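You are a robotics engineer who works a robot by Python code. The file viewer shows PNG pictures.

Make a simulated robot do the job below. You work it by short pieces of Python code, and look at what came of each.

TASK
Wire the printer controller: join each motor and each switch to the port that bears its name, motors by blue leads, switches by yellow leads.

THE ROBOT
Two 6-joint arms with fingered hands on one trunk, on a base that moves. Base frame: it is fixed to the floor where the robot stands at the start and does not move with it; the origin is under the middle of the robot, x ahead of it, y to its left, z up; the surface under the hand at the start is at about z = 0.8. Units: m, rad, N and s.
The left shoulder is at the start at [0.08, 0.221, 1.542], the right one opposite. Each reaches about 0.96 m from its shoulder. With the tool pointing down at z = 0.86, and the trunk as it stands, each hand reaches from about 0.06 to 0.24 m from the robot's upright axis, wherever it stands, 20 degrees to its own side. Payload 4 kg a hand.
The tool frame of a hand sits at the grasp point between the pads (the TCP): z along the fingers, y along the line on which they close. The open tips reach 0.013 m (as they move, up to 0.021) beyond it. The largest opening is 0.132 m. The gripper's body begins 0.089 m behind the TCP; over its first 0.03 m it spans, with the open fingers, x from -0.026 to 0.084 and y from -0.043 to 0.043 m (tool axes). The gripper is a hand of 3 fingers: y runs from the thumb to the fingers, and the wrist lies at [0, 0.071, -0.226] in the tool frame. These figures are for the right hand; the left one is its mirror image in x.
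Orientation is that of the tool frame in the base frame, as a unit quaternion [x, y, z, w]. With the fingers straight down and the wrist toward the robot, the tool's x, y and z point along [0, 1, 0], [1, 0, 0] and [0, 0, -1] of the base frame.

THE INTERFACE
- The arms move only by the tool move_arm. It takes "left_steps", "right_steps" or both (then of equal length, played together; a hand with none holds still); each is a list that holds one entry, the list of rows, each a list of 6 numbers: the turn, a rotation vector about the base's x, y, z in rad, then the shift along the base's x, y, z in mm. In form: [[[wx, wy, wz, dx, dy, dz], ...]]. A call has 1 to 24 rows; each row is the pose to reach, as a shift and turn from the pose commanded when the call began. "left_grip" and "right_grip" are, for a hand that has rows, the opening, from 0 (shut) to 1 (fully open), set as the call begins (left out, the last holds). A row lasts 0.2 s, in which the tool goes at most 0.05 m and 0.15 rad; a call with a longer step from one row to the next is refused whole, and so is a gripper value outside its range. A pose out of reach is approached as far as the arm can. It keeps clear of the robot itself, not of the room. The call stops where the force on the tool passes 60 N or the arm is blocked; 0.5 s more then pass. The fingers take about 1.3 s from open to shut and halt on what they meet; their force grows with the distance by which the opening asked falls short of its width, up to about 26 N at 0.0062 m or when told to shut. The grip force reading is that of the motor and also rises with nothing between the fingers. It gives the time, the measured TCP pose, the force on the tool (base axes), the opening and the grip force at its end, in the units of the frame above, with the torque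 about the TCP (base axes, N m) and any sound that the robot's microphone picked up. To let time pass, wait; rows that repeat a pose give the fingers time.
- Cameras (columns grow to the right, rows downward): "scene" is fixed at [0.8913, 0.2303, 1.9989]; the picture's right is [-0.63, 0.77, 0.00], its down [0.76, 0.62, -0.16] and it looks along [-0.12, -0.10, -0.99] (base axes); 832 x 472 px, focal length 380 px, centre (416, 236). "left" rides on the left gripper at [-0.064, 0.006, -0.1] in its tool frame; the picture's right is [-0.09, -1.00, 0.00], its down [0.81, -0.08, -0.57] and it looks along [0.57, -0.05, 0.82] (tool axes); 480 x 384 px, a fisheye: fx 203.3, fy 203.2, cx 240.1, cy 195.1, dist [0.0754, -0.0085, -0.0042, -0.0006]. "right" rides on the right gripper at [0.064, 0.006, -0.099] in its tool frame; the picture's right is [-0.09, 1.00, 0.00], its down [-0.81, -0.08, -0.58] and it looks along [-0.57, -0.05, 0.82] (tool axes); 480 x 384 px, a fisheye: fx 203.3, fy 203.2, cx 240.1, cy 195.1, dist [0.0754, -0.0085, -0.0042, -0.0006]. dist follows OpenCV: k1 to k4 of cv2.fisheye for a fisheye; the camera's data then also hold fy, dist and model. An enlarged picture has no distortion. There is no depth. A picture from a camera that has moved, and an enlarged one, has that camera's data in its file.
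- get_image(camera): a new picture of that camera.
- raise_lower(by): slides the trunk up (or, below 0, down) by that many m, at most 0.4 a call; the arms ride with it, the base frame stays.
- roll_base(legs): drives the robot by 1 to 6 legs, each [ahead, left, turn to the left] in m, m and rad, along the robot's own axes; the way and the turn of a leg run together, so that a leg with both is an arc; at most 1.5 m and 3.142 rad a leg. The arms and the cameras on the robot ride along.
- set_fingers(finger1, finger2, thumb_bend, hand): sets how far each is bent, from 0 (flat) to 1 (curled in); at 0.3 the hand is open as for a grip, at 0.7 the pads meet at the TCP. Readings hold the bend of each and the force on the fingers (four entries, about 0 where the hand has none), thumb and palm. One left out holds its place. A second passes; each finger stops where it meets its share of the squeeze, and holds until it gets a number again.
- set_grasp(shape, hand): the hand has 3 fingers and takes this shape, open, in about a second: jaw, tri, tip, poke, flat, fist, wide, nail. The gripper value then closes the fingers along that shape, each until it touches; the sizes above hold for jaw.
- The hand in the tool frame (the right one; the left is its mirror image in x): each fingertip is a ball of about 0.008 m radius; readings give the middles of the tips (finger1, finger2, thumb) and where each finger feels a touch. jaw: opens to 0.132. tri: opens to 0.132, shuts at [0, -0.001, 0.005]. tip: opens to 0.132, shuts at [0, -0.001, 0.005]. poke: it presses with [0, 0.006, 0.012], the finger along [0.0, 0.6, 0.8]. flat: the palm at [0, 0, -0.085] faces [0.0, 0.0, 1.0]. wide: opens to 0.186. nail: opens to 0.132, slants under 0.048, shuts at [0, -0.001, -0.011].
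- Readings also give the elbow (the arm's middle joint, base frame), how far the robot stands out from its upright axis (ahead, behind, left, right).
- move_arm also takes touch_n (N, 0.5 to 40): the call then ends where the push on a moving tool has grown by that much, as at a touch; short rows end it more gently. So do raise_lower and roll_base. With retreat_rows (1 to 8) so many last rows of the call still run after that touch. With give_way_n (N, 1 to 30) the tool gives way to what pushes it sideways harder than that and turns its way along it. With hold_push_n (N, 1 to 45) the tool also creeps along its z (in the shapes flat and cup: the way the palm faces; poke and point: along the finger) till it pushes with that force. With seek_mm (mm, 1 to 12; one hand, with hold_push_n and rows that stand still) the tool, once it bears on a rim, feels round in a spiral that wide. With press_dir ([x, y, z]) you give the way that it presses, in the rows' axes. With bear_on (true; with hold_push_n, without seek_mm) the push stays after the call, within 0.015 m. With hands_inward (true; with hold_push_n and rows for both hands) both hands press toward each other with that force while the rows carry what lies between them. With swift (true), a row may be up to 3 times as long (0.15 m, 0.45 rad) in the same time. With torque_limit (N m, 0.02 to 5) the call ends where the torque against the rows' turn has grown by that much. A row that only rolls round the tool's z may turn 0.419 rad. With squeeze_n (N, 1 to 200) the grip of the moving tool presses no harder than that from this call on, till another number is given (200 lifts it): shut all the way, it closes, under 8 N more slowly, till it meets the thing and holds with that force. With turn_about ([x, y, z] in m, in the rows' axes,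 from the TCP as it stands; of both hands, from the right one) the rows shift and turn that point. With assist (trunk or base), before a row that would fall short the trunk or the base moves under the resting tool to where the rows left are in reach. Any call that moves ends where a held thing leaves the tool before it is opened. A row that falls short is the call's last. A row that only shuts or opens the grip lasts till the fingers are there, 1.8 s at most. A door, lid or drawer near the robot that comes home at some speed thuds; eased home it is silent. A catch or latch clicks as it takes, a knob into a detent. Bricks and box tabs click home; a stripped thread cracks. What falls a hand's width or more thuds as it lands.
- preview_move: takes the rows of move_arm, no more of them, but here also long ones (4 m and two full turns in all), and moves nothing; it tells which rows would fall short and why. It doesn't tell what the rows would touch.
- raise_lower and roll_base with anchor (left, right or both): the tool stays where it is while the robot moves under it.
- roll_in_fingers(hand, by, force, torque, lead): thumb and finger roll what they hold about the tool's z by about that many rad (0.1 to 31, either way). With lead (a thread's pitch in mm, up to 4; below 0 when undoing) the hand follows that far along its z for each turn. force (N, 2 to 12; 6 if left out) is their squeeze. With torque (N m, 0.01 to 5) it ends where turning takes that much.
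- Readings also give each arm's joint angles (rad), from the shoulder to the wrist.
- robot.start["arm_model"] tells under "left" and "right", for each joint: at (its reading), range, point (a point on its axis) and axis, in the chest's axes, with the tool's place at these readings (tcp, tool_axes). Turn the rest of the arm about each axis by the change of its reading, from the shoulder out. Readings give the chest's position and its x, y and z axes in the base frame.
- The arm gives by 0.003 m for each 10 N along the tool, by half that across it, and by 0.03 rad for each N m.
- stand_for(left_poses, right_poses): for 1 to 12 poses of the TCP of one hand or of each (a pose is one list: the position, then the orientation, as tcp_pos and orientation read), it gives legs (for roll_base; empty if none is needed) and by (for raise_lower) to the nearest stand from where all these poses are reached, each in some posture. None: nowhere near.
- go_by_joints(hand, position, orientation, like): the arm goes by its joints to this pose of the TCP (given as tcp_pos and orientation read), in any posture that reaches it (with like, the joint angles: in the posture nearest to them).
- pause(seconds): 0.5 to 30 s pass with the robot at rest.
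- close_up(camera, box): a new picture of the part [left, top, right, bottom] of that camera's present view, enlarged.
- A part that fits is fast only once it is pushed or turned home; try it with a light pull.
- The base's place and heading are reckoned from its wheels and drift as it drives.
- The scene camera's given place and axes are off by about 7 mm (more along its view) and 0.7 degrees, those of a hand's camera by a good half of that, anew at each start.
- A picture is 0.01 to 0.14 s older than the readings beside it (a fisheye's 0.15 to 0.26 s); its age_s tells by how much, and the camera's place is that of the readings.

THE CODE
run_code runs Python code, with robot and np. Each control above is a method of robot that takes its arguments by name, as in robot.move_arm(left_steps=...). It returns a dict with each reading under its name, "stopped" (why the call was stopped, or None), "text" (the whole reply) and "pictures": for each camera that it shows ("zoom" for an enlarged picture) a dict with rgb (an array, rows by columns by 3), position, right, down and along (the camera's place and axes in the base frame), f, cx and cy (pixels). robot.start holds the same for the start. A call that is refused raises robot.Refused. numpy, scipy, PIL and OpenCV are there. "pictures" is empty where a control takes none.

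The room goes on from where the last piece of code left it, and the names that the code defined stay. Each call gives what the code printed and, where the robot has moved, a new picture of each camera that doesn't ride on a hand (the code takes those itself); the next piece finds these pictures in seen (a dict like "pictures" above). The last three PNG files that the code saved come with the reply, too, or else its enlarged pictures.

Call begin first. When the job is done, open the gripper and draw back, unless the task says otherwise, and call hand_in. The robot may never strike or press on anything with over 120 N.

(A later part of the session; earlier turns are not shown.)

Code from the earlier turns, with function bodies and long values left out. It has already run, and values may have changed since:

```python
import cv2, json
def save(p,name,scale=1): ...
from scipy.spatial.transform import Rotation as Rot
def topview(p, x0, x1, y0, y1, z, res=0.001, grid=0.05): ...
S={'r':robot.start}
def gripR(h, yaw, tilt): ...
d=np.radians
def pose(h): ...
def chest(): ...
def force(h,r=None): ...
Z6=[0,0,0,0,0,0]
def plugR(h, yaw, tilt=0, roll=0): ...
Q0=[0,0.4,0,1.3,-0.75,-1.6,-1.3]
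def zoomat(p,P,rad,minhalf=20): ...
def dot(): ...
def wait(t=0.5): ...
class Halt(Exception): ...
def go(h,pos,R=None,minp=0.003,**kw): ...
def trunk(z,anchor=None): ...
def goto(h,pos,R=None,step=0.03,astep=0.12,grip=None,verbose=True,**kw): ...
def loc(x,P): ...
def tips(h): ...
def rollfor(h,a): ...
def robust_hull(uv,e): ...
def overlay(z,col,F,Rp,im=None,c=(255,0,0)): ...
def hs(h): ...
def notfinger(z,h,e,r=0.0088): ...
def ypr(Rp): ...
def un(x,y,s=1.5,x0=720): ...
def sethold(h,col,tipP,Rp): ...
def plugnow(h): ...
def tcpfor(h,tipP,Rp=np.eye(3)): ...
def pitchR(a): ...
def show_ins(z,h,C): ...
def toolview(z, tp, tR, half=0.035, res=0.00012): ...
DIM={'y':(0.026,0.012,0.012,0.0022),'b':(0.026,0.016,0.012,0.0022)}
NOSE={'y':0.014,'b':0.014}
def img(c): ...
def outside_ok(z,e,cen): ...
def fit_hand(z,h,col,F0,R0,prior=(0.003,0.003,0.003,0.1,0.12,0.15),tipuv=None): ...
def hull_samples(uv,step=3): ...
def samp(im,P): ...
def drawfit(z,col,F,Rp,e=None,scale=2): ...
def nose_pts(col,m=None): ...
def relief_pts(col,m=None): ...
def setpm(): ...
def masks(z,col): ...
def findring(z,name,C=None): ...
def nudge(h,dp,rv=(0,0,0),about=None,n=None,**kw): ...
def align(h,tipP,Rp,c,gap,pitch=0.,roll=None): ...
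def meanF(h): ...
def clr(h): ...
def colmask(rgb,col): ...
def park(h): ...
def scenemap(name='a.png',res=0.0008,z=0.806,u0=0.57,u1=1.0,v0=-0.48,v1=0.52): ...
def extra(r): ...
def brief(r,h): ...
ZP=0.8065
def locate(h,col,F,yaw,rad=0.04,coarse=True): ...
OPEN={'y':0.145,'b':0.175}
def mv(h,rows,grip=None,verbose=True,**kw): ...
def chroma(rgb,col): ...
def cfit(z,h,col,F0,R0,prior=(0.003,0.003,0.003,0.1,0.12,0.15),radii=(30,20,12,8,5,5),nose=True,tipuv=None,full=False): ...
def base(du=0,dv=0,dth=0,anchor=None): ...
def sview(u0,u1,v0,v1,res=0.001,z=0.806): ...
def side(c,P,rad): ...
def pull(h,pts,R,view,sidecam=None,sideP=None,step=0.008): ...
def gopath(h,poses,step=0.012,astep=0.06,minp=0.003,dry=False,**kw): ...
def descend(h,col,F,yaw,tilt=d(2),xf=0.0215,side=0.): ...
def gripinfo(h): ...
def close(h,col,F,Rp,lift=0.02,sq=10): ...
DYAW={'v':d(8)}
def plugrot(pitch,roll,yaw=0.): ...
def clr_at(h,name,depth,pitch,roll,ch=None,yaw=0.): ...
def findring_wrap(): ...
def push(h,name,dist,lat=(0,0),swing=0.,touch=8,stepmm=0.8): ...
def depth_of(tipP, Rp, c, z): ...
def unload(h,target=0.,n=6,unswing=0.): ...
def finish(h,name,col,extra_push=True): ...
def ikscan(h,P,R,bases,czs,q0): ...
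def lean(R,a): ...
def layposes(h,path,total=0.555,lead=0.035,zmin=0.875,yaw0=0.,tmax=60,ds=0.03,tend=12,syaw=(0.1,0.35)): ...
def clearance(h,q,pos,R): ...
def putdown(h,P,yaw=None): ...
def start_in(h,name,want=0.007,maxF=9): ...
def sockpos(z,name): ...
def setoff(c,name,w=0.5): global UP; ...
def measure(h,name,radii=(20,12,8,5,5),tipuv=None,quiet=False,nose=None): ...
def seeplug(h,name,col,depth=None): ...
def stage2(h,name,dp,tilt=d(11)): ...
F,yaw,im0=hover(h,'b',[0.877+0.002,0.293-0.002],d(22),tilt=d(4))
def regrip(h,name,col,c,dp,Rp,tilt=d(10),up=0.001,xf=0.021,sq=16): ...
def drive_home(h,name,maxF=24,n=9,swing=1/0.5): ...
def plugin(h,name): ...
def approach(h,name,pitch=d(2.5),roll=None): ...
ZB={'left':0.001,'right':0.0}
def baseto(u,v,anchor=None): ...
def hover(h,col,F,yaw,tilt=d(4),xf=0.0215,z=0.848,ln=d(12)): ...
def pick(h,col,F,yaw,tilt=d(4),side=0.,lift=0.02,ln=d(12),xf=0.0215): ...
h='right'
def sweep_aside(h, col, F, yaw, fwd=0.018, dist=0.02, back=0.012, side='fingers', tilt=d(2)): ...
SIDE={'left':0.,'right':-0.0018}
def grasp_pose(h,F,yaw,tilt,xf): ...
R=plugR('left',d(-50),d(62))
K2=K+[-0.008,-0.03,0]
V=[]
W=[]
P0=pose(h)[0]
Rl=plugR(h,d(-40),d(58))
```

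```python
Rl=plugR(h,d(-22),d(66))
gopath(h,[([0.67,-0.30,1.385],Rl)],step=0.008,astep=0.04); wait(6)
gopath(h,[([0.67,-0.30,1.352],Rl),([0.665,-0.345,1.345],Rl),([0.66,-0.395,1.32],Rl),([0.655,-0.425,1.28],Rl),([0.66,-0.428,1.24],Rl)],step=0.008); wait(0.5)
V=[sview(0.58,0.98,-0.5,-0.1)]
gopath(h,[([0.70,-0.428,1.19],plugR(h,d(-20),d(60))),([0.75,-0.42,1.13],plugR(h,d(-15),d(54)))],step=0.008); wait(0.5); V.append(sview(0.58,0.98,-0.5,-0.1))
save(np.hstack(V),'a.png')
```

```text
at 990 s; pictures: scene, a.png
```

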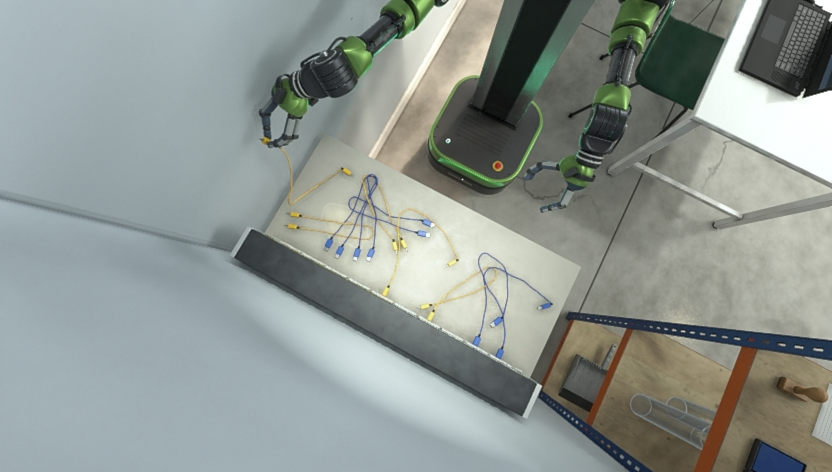

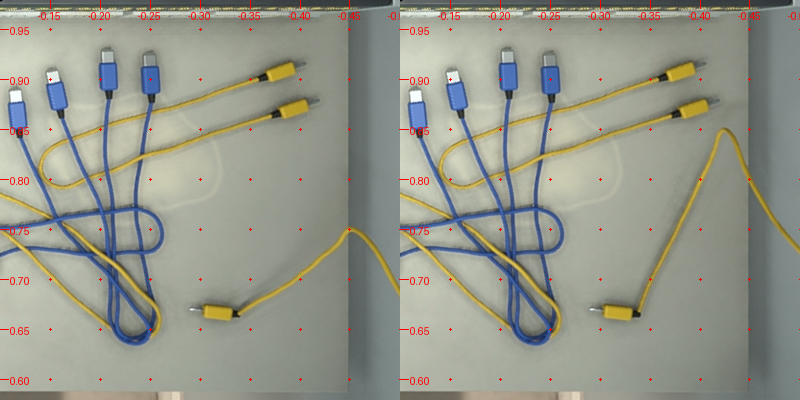

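```python
gopath(h,[([0.72,-0.35,1.08],plugR(h,d(0),d(50))),([0.73,-0.29,1.02],plugR(h,d(10),d(42)))],step=0.008)
go('left',[0.50,0.25,0.97],plugR('left',d(0),d(30)),step=0.04)
baseto(0.2,-0.02,anchor='right'); trunk(1.52,anchor='both')
gopath(h,[([0.79,-0.26,0.95],plugR(h,d(15),d(28)))],step=0.008)
baseto(0.34,-0.03,anchor='both'); trunk(1.49,anchor='both')
gopath(h,[([0.86,-0.25,0.89],plugR(h,d(10),d(10))),([0.885,-0.25,0.86],plugR(h,d(10),d(4)))],step=0.008); wait(0.6)
tipP,Rp,c,im,z=measure(h,None,radii=(30,20,12,8,5,5)); gripinfo(h)
print(clr_at(h,'dLIMIT',0.007,d(1),0))
save(np.hstack([cv2.resize(sview(0.58,0.98,-0.5,-0.1),(480,480)),im]),'a.png')
```

```text
base [ 0.1978 -0.0229  1.5792]  
base [ 0.3398 -0.0301  1.522 ]  
front-tcp [20.8  3.1 -4.6] ypr [ -2.4 -16.3   1. ] res 0.62 n 74
  w 0.0078 ff [1.5 7.8 8.5] tips in plug frame [[-32.0, 2.0, -10.1], [-10.5, 9.5, -2.9], [-18.0, -14.2, -3.4]]
(np.float64(12.359766385632527), np.float64(2.429589377252364e-08), 0.8781687186410347)
at 1016 s; pictures: scene, a.png
```

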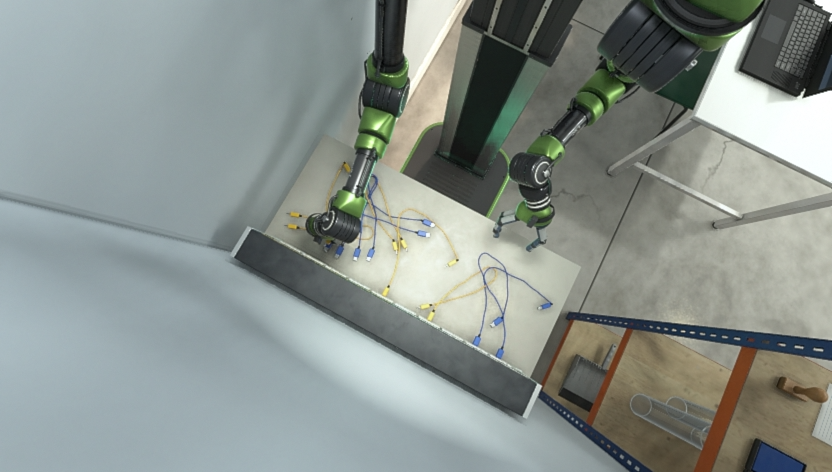

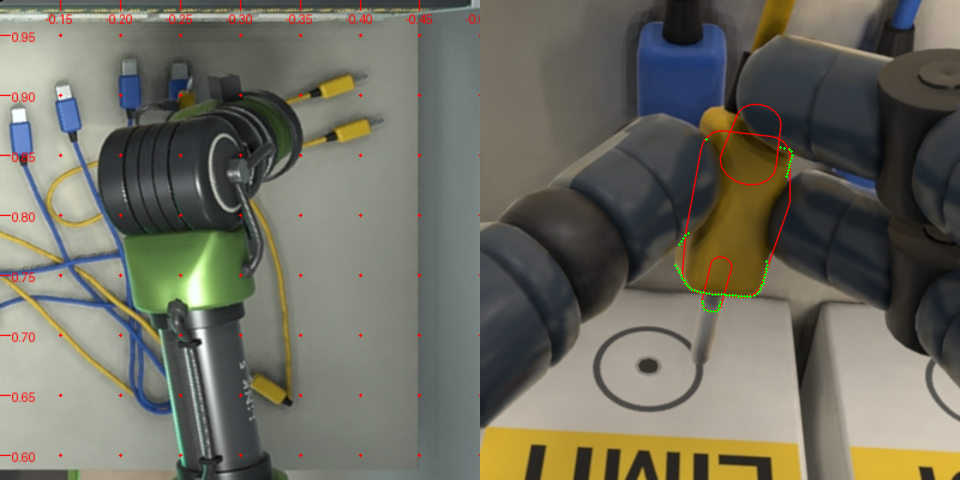

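```python
go(h,[0.84,-0.28,0.89],plugR(h,d(10),d(0)),step=0.01); wait(0.6)
p=img(h); save(topview(p,0.62,0.96,-0.45,-0.12,0.806,0.0005),'a.png')
```

```text
at 1019 s; pictures: scene, a.png
```

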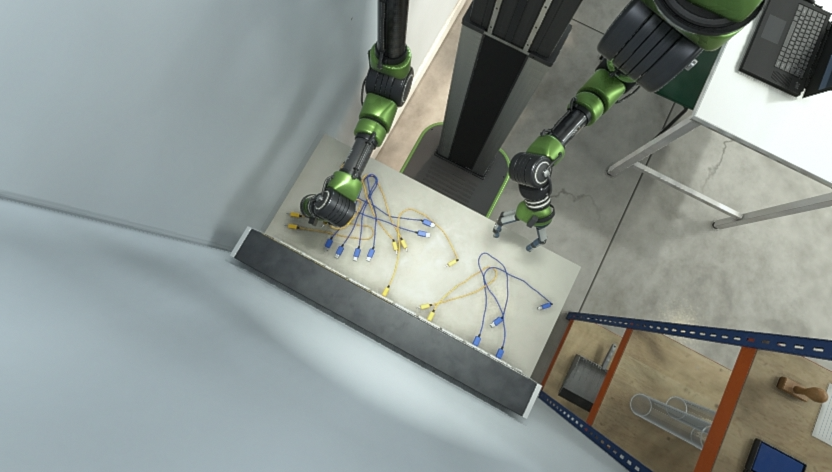

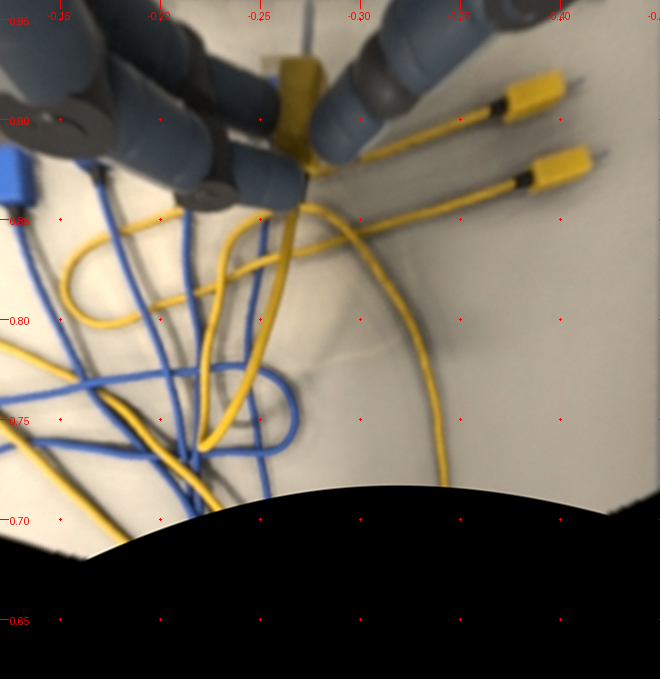

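```python
trunk(1.55,anchor='both')
gopath(h,[([0.78,-0.36,0.90],plugR(h,d(-10),d(8))),([0.72,-0.41,0.90],plugR(h,d(-20),d(10))),([0.76,-0.405,0.85],plugR(h,d(0),d(0)))],step=0.012)
mv(h,[[0,0,0,0,0,-2*k] for k in range(1,21)],touch_n=2.5,verbose=False)
mv(h,[Z6],grip=0.2,verbose=False); p0,R0=pose(h); go(h,p0+[0,0,0.04],R0,step=0.008)
go(h,[0.66,-0.38,0.95],plugR(h,0,d(25)),step=0.03); wait(0.6)
save(sview(0.58,0.98,-0.48,0.0,0.0007),'a.png')
```

```text
right pos [ 0.7606 -0.4051  0.8206] F [0.6 0.2 0.3] w 0.0075 g 10.1 stop=stopped in row 17 (right hand): the force on the tool change 
["right hand out of reach, approached as far as the arm can: row 4 (row 4: the arm would meet the robot's body; short by 0.012 m and 0.035 rad)"]
  goto err 0.037 0.126
at 1035 s; pictures: scene, a.png
```

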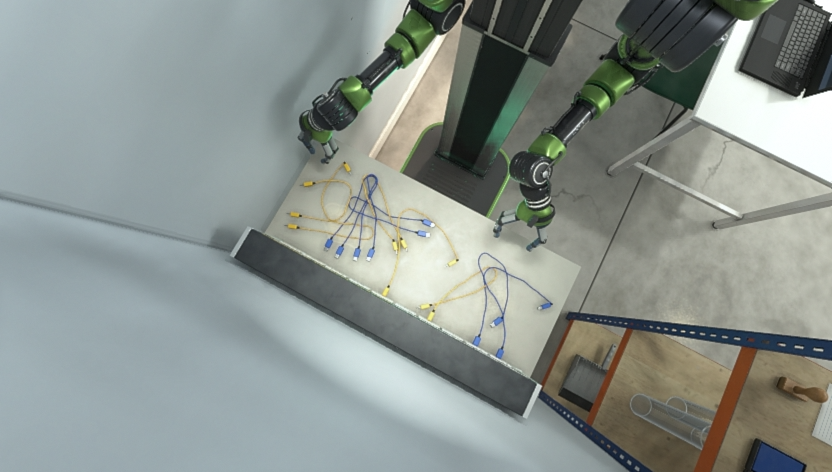

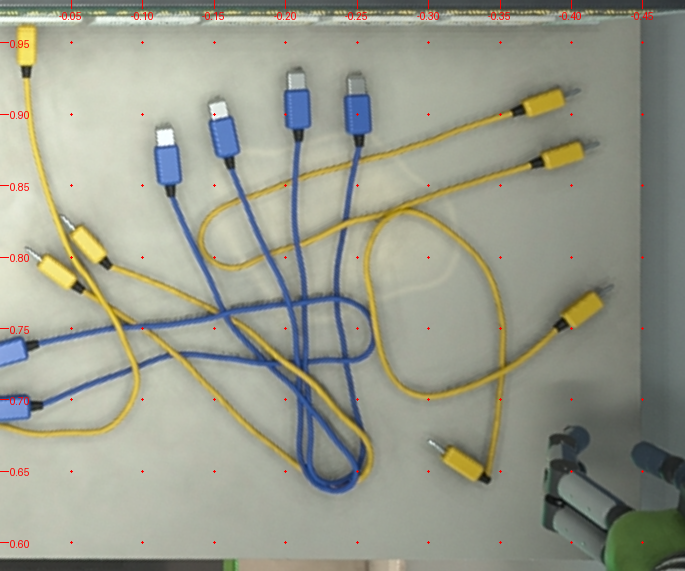

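```python
trunk(1.58)
go(h,[0.75,-0.19,0.885],plugR(h,0,d(-3)),step=0.04,grip=1); wait(0.6)
pr=img(h); zr=zoomat(pr,[0.71,-0.195,0.808],0.088)
save(topview(zr,0.625,0.80,-0.28,-0.09,0.808,0.0002),'a.png')
```

```text
at 1038 s; pictures: scene, a.png
```

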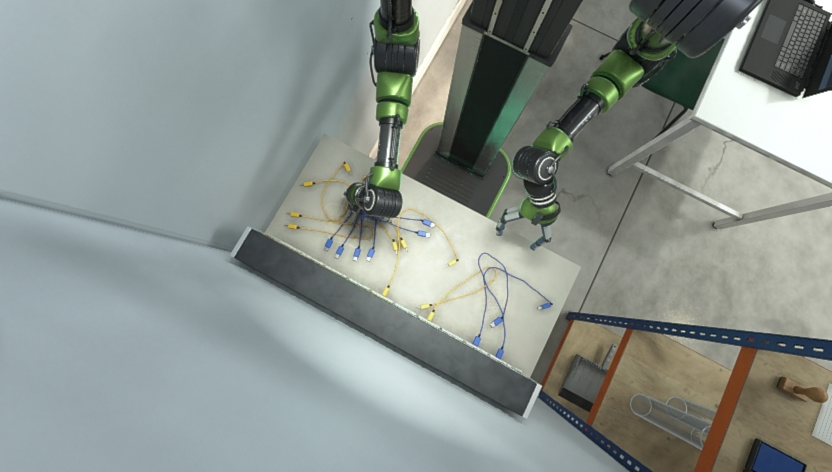

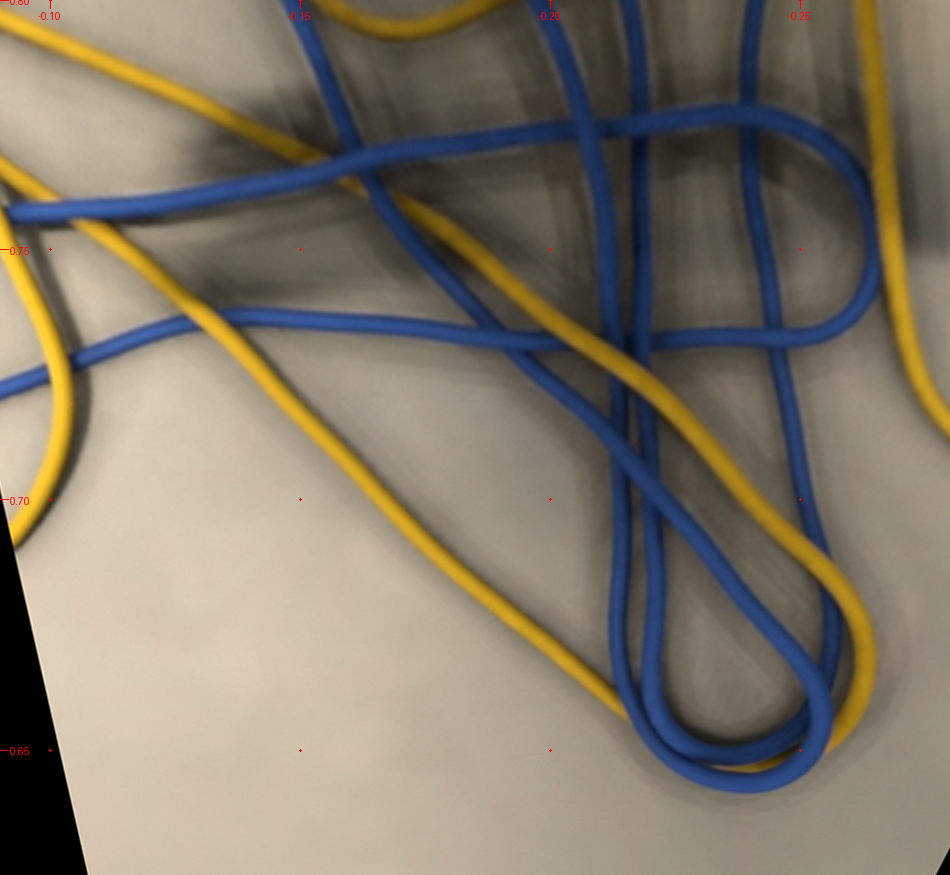

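```python
ikscan('left',[0.875,-0.16,0.815],plugR('left',d(2),d(4)),[(0.34,-0.12),(0.38,-0.12),(0.40,-0.10)],[1.5,1.45,1.40],Q0)
ikscan('left',[0.875,-0.16,0.85],plugR('left',d(2),d(4)),[(0.34,-0.12),(0.38,-0.12),(0.40,-0.10)],[1.5,1.45,1.40],Q0)
dot()
```

```text
(0.34, -0.12) ['1.50: 0.001/0.18', '1.45: 0.000/0.26', '1.40: 0.000/0.10']
(0.38, -0.12) ['1.50: 0.000/0.34', '1.45: 0.000/0.16', '1.40: 0.000/0.03']
(0.4, -0.1) ['1.50: 0.000/0.30', '1.45: 0.000/0.13', '1.40: 0.002/0.00']
(0.34, -0.12) ['1.50: 0.000/0.31', '1.45: 0.000/0.14', '1.40: 0.000/0.01']
(0.38, -0.12) ['1.50: 0.000/0.21', '1.45: 0.000/0.06', '1.40: 0.014/0.00']
(0.4, -0.1) ['1.50: 0.000/0.18', '1.45: 0.000/0.03', '1.40: 0.021/0.00']
at 1038 s; pictures: dot.png
```

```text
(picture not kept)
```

```python
import inspect
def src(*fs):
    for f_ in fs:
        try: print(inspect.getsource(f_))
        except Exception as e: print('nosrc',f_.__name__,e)
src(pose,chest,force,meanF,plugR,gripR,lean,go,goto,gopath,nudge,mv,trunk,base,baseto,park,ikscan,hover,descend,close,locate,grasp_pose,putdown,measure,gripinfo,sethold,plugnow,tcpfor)
```

```text
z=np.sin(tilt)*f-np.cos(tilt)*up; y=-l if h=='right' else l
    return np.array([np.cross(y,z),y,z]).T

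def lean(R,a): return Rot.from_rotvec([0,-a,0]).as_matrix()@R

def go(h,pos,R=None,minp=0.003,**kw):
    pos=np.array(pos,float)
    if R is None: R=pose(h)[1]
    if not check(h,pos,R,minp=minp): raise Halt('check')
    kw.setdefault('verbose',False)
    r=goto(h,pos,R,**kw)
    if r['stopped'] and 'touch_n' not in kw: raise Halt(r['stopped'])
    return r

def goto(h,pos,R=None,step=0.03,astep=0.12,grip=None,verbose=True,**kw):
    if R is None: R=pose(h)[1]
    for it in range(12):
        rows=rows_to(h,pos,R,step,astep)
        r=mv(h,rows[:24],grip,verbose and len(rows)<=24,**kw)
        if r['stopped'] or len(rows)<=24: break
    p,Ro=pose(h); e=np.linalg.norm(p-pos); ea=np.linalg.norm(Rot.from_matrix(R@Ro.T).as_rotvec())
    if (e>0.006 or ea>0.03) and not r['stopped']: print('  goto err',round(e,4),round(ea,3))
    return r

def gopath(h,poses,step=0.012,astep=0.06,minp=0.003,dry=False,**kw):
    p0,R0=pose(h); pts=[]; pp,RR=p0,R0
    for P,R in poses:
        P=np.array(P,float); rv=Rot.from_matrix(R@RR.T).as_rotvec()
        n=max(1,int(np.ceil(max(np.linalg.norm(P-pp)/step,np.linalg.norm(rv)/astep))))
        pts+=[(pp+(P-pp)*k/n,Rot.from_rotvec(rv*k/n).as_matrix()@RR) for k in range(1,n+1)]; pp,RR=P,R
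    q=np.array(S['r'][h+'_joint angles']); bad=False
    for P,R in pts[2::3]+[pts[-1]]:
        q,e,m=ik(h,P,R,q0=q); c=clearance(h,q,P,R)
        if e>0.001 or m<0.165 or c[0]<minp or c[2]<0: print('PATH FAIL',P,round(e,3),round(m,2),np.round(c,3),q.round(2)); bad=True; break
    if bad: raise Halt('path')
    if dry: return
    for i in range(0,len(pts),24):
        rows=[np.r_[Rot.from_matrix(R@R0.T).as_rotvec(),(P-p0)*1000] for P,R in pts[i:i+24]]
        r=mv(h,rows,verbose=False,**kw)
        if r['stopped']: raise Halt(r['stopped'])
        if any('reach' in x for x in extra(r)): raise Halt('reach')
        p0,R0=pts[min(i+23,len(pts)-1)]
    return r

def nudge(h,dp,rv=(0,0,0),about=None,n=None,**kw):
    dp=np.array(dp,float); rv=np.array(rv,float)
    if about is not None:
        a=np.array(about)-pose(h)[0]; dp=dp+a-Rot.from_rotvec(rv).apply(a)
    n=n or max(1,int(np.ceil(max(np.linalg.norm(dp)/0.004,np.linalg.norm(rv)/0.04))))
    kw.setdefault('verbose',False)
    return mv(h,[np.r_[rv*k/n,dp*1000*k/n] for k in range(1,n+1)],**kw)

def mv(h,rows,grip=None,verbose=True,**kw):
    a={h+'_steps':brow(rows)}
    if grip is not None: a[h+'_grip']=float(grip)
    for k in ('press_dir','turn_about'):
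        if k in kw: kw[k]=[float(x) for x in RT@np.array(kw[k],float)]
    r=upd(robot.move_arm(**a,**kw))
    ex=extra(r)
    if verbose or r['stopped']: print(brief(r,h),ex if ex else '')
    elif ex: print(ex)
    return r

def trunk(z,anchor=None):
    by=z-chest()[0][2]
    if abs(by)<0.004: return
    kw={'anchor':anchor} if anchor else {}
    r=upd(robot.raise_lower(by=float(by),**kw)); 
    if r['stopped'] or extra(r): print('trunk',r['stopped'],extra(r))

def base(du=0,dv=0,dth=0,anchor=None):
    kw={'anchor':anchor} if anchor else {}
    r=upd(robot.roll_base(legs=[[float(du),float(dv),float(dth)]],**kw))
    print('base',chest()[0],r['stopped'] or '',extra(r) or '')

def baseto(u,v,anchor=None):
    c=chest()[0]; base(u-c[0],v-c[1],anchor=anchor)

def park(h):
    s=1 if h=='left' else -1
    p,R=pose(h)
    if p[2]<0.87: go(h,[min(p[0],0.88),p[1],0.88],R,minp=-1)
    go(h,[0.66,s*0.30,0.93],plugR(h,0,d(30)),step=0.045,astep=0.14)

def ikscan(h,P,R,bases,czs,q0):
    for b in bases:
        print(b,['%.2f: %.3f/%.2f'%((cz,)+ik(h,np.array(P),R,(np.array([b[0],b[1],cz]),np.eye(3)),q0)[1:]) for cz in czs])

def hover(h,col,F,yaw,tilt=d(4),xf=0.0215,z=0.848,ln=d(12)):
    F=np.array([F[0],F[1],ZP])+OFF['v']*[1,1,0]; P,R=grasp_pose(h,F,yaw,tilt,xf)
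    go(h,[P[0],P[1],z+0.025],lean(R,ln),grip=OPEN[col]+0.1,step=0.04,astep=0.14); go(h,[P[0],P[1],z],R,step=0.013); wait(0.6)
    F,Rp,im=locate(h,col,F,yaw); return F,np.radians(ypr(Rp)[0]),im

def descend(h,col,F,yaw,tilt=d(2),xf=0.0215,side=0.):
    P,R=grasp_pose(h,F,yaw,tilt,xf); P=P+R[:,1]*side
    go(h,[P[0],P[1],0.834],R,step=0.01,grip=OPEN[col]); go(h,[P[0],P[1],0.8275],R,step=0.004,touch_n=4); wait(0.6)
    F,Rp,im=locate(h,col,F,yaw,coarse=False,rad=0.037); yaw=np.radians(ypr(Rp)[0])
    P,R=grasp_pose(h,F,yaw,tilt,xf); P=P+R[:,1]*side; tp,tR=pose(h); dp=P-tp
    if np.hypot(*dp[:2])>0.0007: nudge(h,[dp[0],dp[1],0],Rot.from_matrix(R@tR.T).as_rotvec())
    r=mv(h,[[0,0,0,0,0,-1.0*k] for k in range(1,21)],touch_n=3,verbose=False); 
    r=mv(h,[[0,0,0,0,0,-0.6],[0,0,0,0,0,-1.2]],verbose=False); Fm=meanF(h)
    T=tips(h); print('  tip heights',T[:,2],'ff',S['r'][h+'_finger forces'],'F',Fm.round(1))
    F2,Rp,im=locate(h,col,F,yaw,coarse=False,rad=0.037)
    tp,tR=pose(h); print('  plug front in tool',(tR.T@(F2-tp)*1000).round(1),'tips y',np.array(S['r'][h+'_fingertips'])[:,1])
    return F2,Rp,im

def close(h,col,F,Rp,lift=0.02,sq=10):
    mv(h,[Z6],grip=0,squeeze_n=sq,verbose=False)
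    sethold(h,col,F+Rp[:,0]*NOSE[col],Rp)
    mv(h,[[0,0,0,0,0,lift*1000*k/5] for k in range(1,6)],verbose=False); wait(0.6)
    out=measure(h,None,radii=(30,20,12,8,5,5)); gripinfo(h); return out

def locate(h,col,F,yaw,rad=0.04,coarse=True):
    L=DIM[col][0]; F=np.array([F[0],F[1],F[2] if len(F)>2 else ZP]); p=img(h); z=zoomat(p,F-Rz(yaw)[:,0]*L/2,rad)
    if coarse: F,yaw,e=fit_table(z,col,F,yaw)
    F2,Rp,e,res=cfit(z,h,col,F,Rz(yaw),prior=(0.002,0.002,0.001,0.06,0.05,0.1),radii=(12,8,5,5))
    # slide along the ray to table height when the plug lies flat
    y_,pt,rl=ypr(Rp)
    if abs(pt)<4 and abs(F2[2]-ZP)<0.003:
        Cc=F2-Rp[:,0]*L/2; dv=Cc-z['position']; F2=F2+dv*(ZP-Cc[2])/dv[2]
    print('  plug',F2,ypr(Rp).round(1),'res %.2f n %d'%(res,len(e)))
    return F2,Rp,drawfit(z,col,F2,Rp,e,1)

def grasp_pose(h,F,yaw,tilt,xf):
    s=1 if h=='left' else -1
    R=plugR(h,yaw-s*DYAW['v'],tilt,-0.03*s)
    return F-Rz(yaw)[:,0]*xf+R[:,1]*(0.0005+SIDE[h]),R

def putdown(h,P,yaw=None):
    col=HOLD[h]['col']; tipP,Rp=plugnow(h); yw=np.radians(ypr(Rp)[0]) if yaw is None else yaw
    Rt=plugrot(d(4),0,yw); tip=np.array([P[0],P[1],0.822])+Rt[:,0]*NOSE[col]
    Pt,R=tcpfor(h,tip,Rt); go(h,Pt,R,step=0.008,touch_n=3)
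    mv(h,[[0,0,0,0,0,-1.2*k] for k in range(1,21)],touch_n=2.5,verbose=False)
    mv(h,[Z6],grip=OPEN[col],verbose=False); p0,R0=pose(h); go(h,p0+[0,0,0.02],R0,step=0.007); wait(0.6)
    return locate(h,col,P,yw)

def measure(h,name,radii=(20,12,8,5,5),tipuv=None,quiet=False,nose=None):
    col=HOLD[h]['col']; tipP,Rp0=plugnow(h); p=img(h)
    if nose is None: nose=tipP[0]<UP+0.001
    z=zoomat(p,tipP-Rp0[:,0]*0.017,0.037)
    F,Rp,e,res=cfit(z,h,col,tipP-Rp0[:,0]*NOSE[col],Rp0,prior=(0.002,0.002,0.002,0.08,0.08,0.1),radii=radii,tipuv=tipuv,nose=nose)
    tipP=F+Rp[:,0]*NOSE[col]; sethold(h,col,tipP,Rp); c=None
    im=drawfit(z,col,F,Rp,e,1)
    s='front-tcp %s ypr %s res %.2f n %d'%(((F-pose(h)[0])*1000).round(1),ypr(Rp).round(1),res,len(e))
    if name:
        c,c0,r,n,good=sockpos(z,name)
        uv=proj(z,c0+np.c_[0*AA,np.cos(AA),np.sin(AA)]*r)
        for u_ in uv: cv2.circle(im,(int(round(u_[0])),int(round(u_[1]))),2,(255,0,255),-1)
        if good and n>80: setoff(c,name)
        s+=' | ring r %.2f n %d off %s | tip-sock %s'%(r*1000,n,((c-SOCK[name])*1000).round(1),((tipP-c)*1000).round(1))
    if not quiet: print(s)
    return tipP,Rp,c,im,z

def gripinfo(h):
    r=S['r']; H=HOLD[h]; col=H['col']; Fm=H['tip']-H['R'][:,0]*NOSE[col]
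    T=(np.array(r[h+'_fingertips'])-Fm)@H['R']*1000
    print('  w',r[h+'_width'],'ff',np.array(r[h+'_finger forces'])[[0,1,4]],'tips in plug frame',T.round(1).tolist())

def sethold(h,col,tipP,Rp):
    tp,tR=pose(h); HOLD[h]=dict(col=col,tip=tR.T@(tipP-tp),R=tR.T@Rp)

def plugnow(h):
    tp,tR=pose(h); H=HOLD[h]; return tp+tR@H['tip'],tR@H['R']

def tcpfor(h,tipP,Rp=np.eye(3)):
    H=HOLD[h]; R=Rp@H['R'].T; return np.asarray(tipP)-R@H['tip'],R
at 1038 s; pictures: none, as the robot has not moved
```

```python
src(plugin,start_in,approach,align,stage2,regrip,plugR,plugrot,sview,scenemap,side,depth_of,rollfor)
print(OPEN,DYAW,SIDE,ZB,NOSE,DIM,ZP)
scenemap()
```

```text
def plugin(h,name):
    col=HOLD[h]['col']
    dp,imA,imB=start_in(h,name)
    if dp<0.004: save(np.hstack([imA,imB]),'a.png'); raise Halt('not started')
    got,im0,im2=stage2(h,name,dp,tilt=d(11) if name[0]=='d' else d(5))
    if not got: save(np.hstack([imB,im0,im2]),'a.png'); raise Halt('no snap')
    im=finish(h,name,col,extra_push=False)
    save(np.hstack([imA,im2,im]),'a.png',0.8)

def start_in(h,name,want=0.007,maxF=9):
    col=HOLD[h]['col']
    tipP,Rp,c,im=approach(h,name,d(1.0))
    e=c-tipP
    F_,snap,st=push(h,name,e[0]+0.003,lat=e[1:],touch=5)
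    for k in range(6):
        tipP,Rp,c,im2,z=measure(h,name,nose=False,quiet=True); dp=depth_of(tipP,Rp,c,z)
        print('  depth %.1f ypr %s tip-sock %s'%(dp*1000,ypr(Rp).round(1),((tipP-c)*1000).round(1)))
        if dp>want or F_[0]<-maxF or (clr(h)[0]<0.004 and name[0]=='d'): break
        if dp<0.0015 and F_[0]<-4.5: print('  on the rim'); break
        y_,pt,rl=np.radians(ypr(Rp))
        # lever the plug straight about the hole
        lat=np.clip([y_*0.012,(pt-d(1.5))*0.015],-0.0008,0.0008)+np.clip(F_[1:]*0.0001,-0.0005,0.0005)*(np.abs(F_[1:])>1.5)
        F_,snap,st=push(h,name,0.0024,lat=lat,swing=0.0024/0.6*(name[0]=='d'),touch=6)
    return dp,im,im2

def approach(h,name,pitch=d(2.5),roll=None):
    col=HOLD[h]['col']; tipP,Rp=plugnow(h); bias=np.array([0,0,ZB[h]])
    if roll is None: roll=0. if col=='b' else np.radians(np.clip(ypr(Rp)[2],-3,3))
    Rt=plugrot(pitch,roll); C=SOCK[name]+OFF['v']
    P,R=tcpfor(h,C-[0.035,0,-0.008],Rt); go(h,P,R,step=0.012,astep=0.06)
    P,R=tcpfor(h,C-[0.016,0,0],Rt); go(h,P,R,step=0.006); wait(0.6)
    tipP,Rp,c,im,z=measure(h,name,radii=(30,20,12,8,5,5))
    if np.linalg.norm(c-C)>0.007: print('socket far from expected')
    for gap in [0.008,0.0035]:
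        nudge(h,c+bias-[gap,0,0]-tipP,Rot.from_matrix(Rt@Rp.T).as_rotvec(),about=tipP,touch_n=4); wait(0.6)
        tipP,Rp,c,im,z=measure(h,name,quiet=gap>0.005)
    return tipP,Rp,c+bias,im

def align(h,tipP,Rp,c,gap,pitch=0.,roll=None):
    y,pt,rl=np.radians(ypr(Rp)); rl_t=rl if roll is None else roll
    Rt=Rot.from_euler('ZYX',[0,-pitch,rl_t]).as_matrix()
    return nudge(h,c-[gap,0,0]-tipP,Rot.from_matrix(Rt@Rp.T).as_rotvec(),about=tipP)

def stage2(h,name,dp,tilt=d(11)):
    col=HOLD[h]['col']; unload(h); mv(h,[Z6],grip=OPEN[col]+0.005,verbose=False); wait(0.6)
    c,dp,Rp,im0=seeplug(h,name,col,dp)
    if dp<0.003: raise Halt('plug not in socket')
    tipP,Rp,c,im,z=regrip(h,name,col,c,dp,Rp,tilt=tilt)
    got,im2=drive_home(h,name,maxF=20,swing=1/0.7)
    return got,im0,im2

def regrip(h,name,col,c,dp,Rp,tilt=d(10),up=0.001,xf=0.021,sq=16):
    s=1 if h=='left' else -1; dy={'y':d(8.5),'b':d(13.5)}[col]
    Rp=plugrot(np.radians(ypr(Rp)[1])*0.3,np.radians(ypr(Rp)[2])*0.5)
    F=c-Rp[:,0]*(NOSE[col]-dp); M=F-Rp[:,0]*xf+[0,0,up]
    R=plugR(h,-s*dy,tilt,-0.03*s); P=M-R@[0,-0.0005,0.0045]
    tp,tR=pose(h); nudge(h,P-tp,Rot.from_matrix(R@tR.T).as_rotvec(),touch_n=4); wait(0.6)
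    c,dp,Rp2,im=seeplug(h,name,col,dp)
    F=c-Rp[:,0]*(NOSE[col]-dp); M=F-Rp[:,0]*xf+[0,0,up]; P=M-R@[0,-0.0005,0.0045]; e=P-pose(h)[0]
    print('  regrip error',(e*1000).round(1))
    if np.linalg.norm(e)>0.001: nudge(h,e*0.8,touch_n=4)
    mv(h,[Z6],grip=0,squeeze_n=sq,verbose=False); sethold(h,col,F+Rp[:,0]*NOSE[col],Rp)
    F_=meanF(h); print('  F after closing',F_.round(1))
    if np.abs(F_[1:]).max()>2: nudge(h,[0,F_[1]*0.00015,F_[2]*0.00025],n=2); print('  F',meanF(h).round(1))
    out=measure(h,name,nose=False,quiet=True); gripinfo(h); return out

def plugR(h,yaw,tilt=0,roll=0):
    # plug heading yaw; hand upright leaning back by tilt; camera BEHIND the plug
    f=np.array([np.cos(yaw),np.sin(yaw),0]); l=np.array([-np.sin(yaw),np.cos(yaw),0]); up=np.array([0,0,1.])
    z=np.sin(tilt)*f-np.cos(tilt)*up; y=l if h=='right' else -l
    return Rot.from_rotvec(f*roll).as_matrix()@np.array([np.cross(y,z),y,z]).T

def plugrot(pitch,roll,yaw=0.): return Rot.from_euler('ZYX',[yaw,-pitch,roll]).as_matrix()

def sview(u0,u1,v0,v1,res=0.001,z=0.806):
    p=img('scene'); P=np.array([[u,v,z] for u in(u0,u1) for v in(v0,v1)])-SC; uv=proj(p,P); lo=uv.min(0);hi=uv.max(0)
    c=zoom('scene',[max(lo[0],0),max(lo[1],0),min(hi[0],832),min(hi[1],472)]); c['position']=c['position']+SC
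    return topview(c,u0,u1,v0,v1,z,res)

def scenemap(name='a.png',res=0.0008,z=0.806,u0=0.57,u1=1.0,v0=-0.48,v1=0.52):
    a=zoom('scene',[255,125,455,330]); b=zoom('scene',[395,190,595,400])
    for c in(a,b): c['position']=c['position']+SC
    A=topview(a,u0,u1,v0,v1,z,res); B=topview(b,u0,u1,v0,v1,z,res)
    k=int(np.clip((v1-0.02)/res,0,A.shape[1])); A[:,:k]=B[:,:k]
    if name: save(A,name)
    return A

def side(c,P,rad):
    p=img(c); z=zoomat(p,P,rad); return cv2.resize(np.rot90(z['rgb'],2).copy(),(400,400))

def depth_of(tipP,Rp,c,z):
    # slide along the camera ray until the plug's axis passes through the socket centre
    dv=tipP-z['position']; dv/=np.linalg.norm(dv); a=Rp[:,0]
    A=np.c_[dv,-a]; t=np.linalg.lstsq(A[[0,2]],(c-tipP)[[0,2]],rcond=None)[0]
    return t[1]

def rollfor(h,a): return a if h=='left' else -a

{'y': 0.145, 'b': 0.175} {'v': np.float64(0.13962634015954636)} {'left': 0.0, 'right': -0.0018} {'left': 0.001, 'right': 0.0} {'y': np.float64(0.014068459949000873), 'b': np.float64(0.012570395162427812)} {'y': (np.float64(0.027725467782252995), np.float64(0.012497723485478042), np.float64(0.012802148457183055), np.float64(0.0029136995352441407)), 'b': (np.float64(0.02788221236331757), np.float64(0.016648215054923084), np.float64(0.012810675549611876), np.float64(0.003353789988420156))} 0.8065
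at 1038 s; pictures: a.png
```

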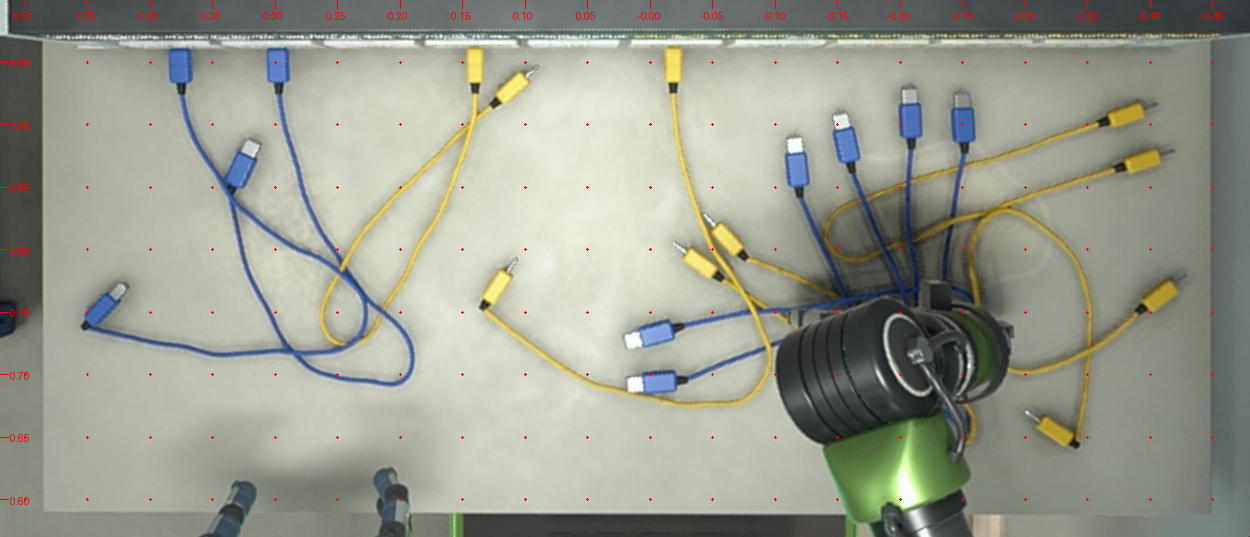

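```python
go('right',[0.62,-0.36,0.98],plugR('right',0,d(30)),step=0.04,astep=0.14); wait(0.6)
a=sview(0.6,0.98,-0.46,0.06,0.0005); save(a,'a.png'); print(chest()[0],pose('right')[0],pose('left')[0])
```

```text
["right hand out of reach, approached as far as the arm can: row 6 (row 6: the arm would meet the robot's body; short by 0.017 m and 0.035 rad)"]
  goto err 0.0173 0.041
[ 0.3391 -0.0303  1.5801] [ 0.6278 -0.3466  0.972 ] [0.6616 0.2265 1.0031]
at 1041 s; pictures: scene, a.png
```

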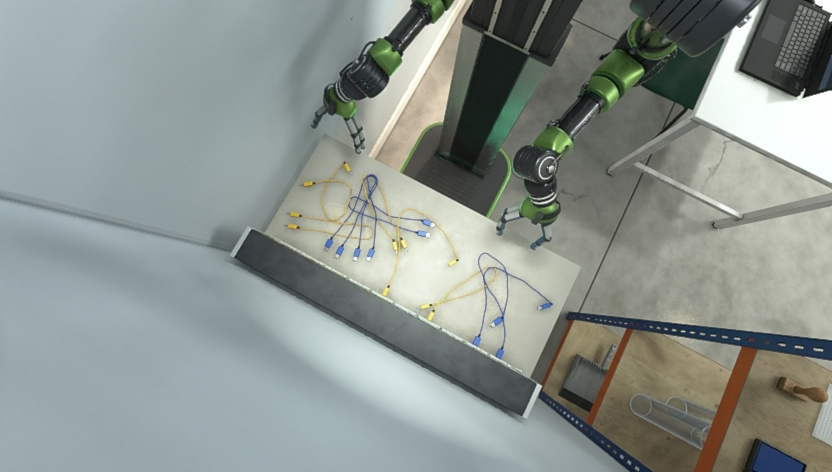

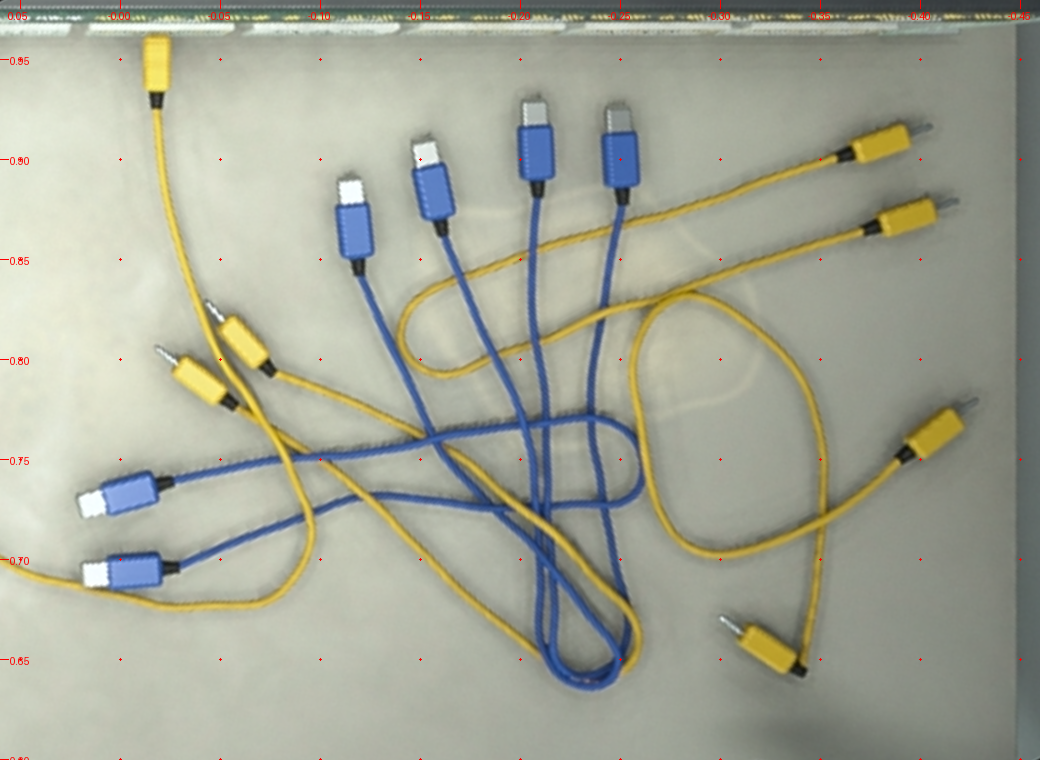

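```python
go('right',[0.67,-0.30,0.98],plugR('right',0,d(20)),step=0.03,astep=0.14,grip=0.1)
baseto(0.36,-0.12); trunk(1.52)
print(pose('right')[0],pose('left')[0])
go('left',[0.80,-0.12,0.93],plugR('left',d(5),d(18)),step=0.04,astep=0.14,grip=0.3)
F,yaw,im0=hover('left','b',[0.898,-0.155],d(12)); save(im0,'a.png')
```

```text
base [ 0.3594 -0.1173  1.581 ]  
[ 0.6906 -0.3888  0.9175] [0.6806 0.1359 0.9425]
CHECK FAIL left [ 0.8  -0.12  0.93] clear [0.1429 0.1135 0.2509] margin 0.03 q [-0.77  0.11  0.    1.54 -0.7  -1.98 -0.77]
Traceback (most recent call last):
  File "code116", line 4, in <module>
    go('left',[0.80,-0.12,0.93],plugR('left',d(5),d(18)),step=0.04,astep=0.14,grip=0.3)
    ~~^^^^^^^^^^^^^^^^^^^^^^^^^^^^^^^^^^^^^^^^^^^^^^^^^^^^^^^^^^^^^^^^^^^^^^^^^^^^^^^^^
  File "code27", line 35, in go
    if not check(h,pos,R,minp=minp): raise Halt('check')
                                     ^^^^^^^^^^^^^^^^^^^
Halt: check
at 1046 s; pictures: scene
```

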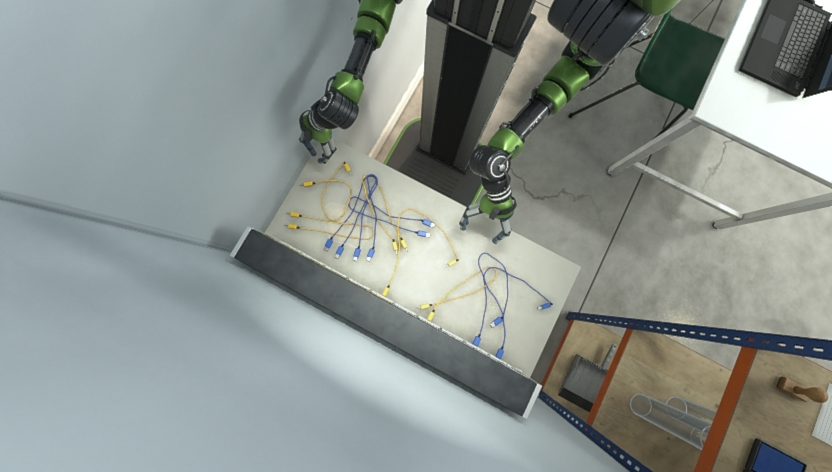

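```python
h='left'; q0=np.array(S['r']['left_joint angles']); print(q0.round(2))
print([ (j['range']) for j in robot.start['arm_model']['left']['joints']] if 'joints' in robot.start['arm_model']['left'] else robot.start['arm_model']['left'].keys())
P,R=grasp_pose(h,np.array([0.898,-0.155,ZP]),d(12),d(4),0.0215)
for nm,PP,RR in [('grasp',P,R),('hover',[P[0],P[1],0.848],R),('pre',[P[0],P[1],0.873],lean(R,d(12)))]:
    print(nm); ikscan(h,PP,RR,[(0.36,-0.12),(0.32,-0.12),(0.39,-0.12)],[1.46,1.5,1.54,1.58],q0)
```

```text
[-0.25 -0.68  0.    2.16 -0.85 -1.3  -0.95]
dict_keys(['at', 'range', 'point', 'axis', 'slides', 'tcp', 'tool_axes'])
grasp
(0.36, -0.12) ['1.46: 0.000/0.27', '1.50: 0.000/0.45', '1.54: 0.014/0.18', '1.58: 0.036/0.18']
(0.32, -0.12) ['1.46: 0.000/0.41', '1.50: 0.013/0.18', '1.54: 0.032/0.18', '1.58: 0.053/0.18']
(0.39, -0.12) ['1.46: 0.000/0.20', '1.50: 0.000/0.34', '1.54: 0.002/0.18', '1.58: 0.023/0.18']
hover
(0.36, -0.12) ['1.46: 0.000/0.14', '1.50: 0.000/0.26', '1.54: 0.000/0.44', '1.58: 0.014/0.18']
(0.32, -0.12) ['1.46: 0.000/0.23', '1.50: 0.000/0.40', '1.54: 0.012/0.18', '1.58: 0.031/0.18']
(0.39, -0.12) ['1.46: 0.000/0.08', '1.50: 0.000/0.19', '1.54: 0.000/0.34', '1.58: 0.001/0.18']
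pre
(0.36, -0.12) ['1.46: 0.000/0.14', '1.50: 0.000/0.24', '1.54: 0.000/0.35', '1.58: 0.000/0.49']
(0.32, -0.12) ['1.46: 0.000/0.21', '1.50: 0.000/0.31', '1.54: 0.000/0.45', '1.58: 0.002/0.18']
(0.39, -0.12) ['1.46: 0.000/0.09', '1.50: 0.000/0.19', '1.54: 0.000/0.29', '1.58: 0.000/0.42']
at 1046 s; pictures: none, as the robot has not moved
```

```python
trunk(1.50)
go('left',[0.83,-0.06,0.895],plugR('left',d(5),d(22)),step=0.04,astep=0.14,grip=0.3)
F,yaw,im0=hover('left','b',[0.898,-0.155],d(12)); save(im0,'a.png')
```

```text
plug [ 0.9026 -0.1635  0.806 ] [11.6 -2.  -0.6] res 0.30 n 234
at 1052 s; pictures: scene, a.png
```

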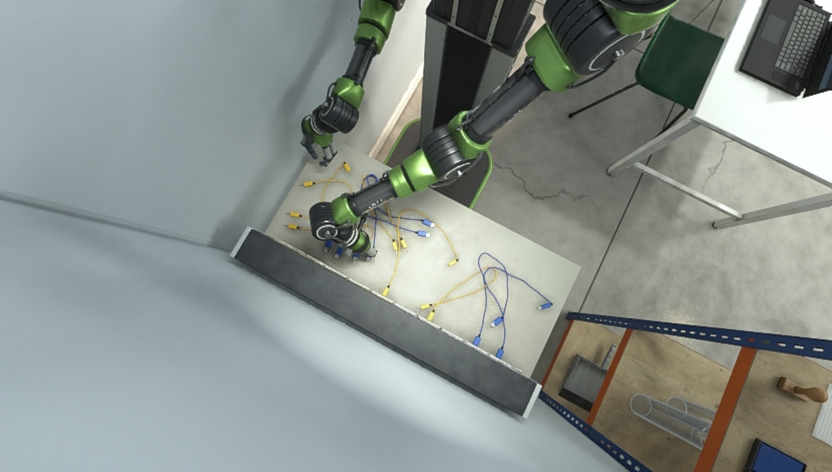

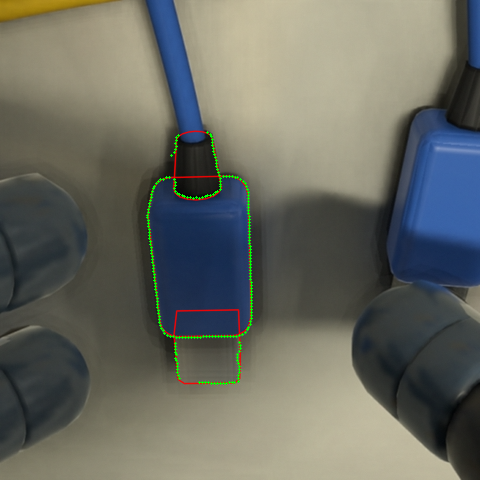

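```python
h='left'
F,Rp,im1=descend(h,'b',F,yaw,tilt=d(4))
if tips(h)[:,2].min()>0.8125: save(im1,'a.png'); raise Halt('stopped high')
tipP,Rp,c,im2,z=close(h,'b',F,Rp,lift=0.02)
save(np.hstack([im1,im2]),'a.png')
```

```text
plug [ 0.9033 -0.1643  0.8061] [11.7 -1.7 -0.1] res 0.30 n 244
left pos [ 0.8831 -0.1688  0.8162] F [-0.3 -0.3 -0.6] w 0.0230 g 0.1 stop=stopped in row 14 (left hand): the force on the tool changed 
  tip heights [0.8106 0.8123 0.8114] ff [0.0, 0.0, 0.0, 0.1, 2.5, 0.0] F [-0.6  0.5  2.3]
  plug [ 0.9039 -0.1628  0.8063] [11.7 -1.  -0.3] res 0.45 n 233
  plug front in tool [21.4 -5.1 11. ] tips y [ 0.0196  0.0189 -0.0203]
front-tcp [21.9  3.1 -7.8] ypr [14.6 -0.6  0.9] res 0.48 n 177
  w 0.0101 ff [4.  5.6 9.6] tips in plug frame [[-36.9, -8.6, 1.9], [-12.6, -14.4, 5.1], [-19.6, 14.4, 3.3]]
at 1063 s; pictures: scene, a.png
```

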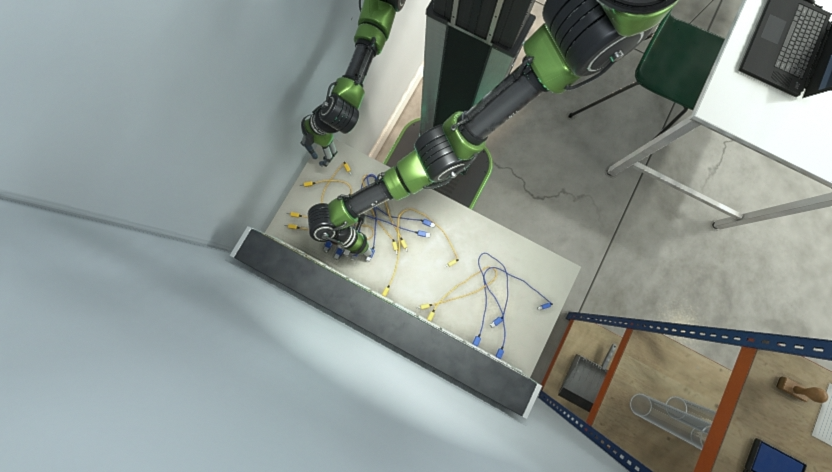

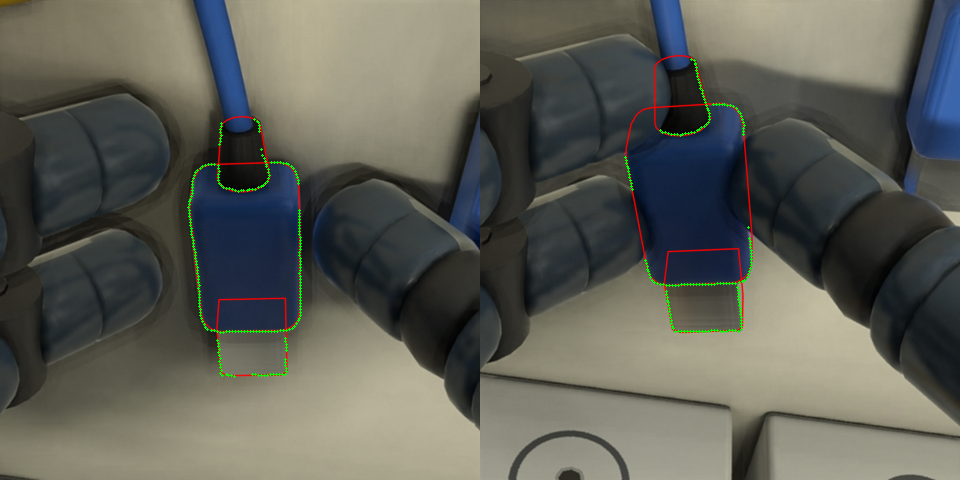

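```python
mv(h,[[0,0,0,0,0,-1.2*k] for k in range(1,21)],touch_n=2.5,verbose=False)
mv(h,[Z6],grip=OPEN['b']+0.03,verbose=False); wait(0.6)
F,Rp,im1=locate(h,'b',F,d(12),coarse=False,rad=0.037); yaw=np.radians(ypr(Rp)[0])
P,R=grasp_pose(h,F,yaw,d(4),0.0215); tp,tR=pose(h); print(P-tp)
nudge(h,[*(P-tp)[:2],0.001],Rot.from_matrix(R@tR.T).as_rotvec())
mv(h,[[0,0,0,0,0,-1.0*k] for k in range(1,12)],touch_n=3,verbose=False); mv(h,[[0,0,0,0,0,-0.6],[0,0,0,0,0,-1.2]],verbose=False); Fm=meanF(h)
print(tips(h)[:,2],S['r'][h+'_finger forces'],Fm)
F,Rp,im2=locate(h,'b',F,yaw,coarse=False,rad=0.037); save(np.hstack([im1,im2]),'a.png')
```

```text
left pos [ 0.8833 -0.1689  0.8159] F [-0.6  0.4  1. ] w 0.0101 g 10.0 stop=stopped in row 19 (left hand): the force on the tool changed 
  plug [ 0.903  -0.1661  0.8057] [15.9 -8.3 -0.7] res 0.44 n 227
[-0.0009 -0.0038 -0.0101]
left pos [ 0.8815 -0.1721  0.8158] F [-0.8 -0.1  0.6] w 0.0274 g 0.0 stop=stopped in row 5 (left hand): the force on the tool changed  
[0.8104 0.812  0.8116] [0.1, 0.0, 0.0, 0.0, 2.0, 0.1] [-0.4696 -0.3154  2.3   ]
  plug [ 0.9045 -0.1647  0.8058] [16.3 -7.9  0.3] res 0.43 n 209
at 1072 s; pictures: scene, a.png
```

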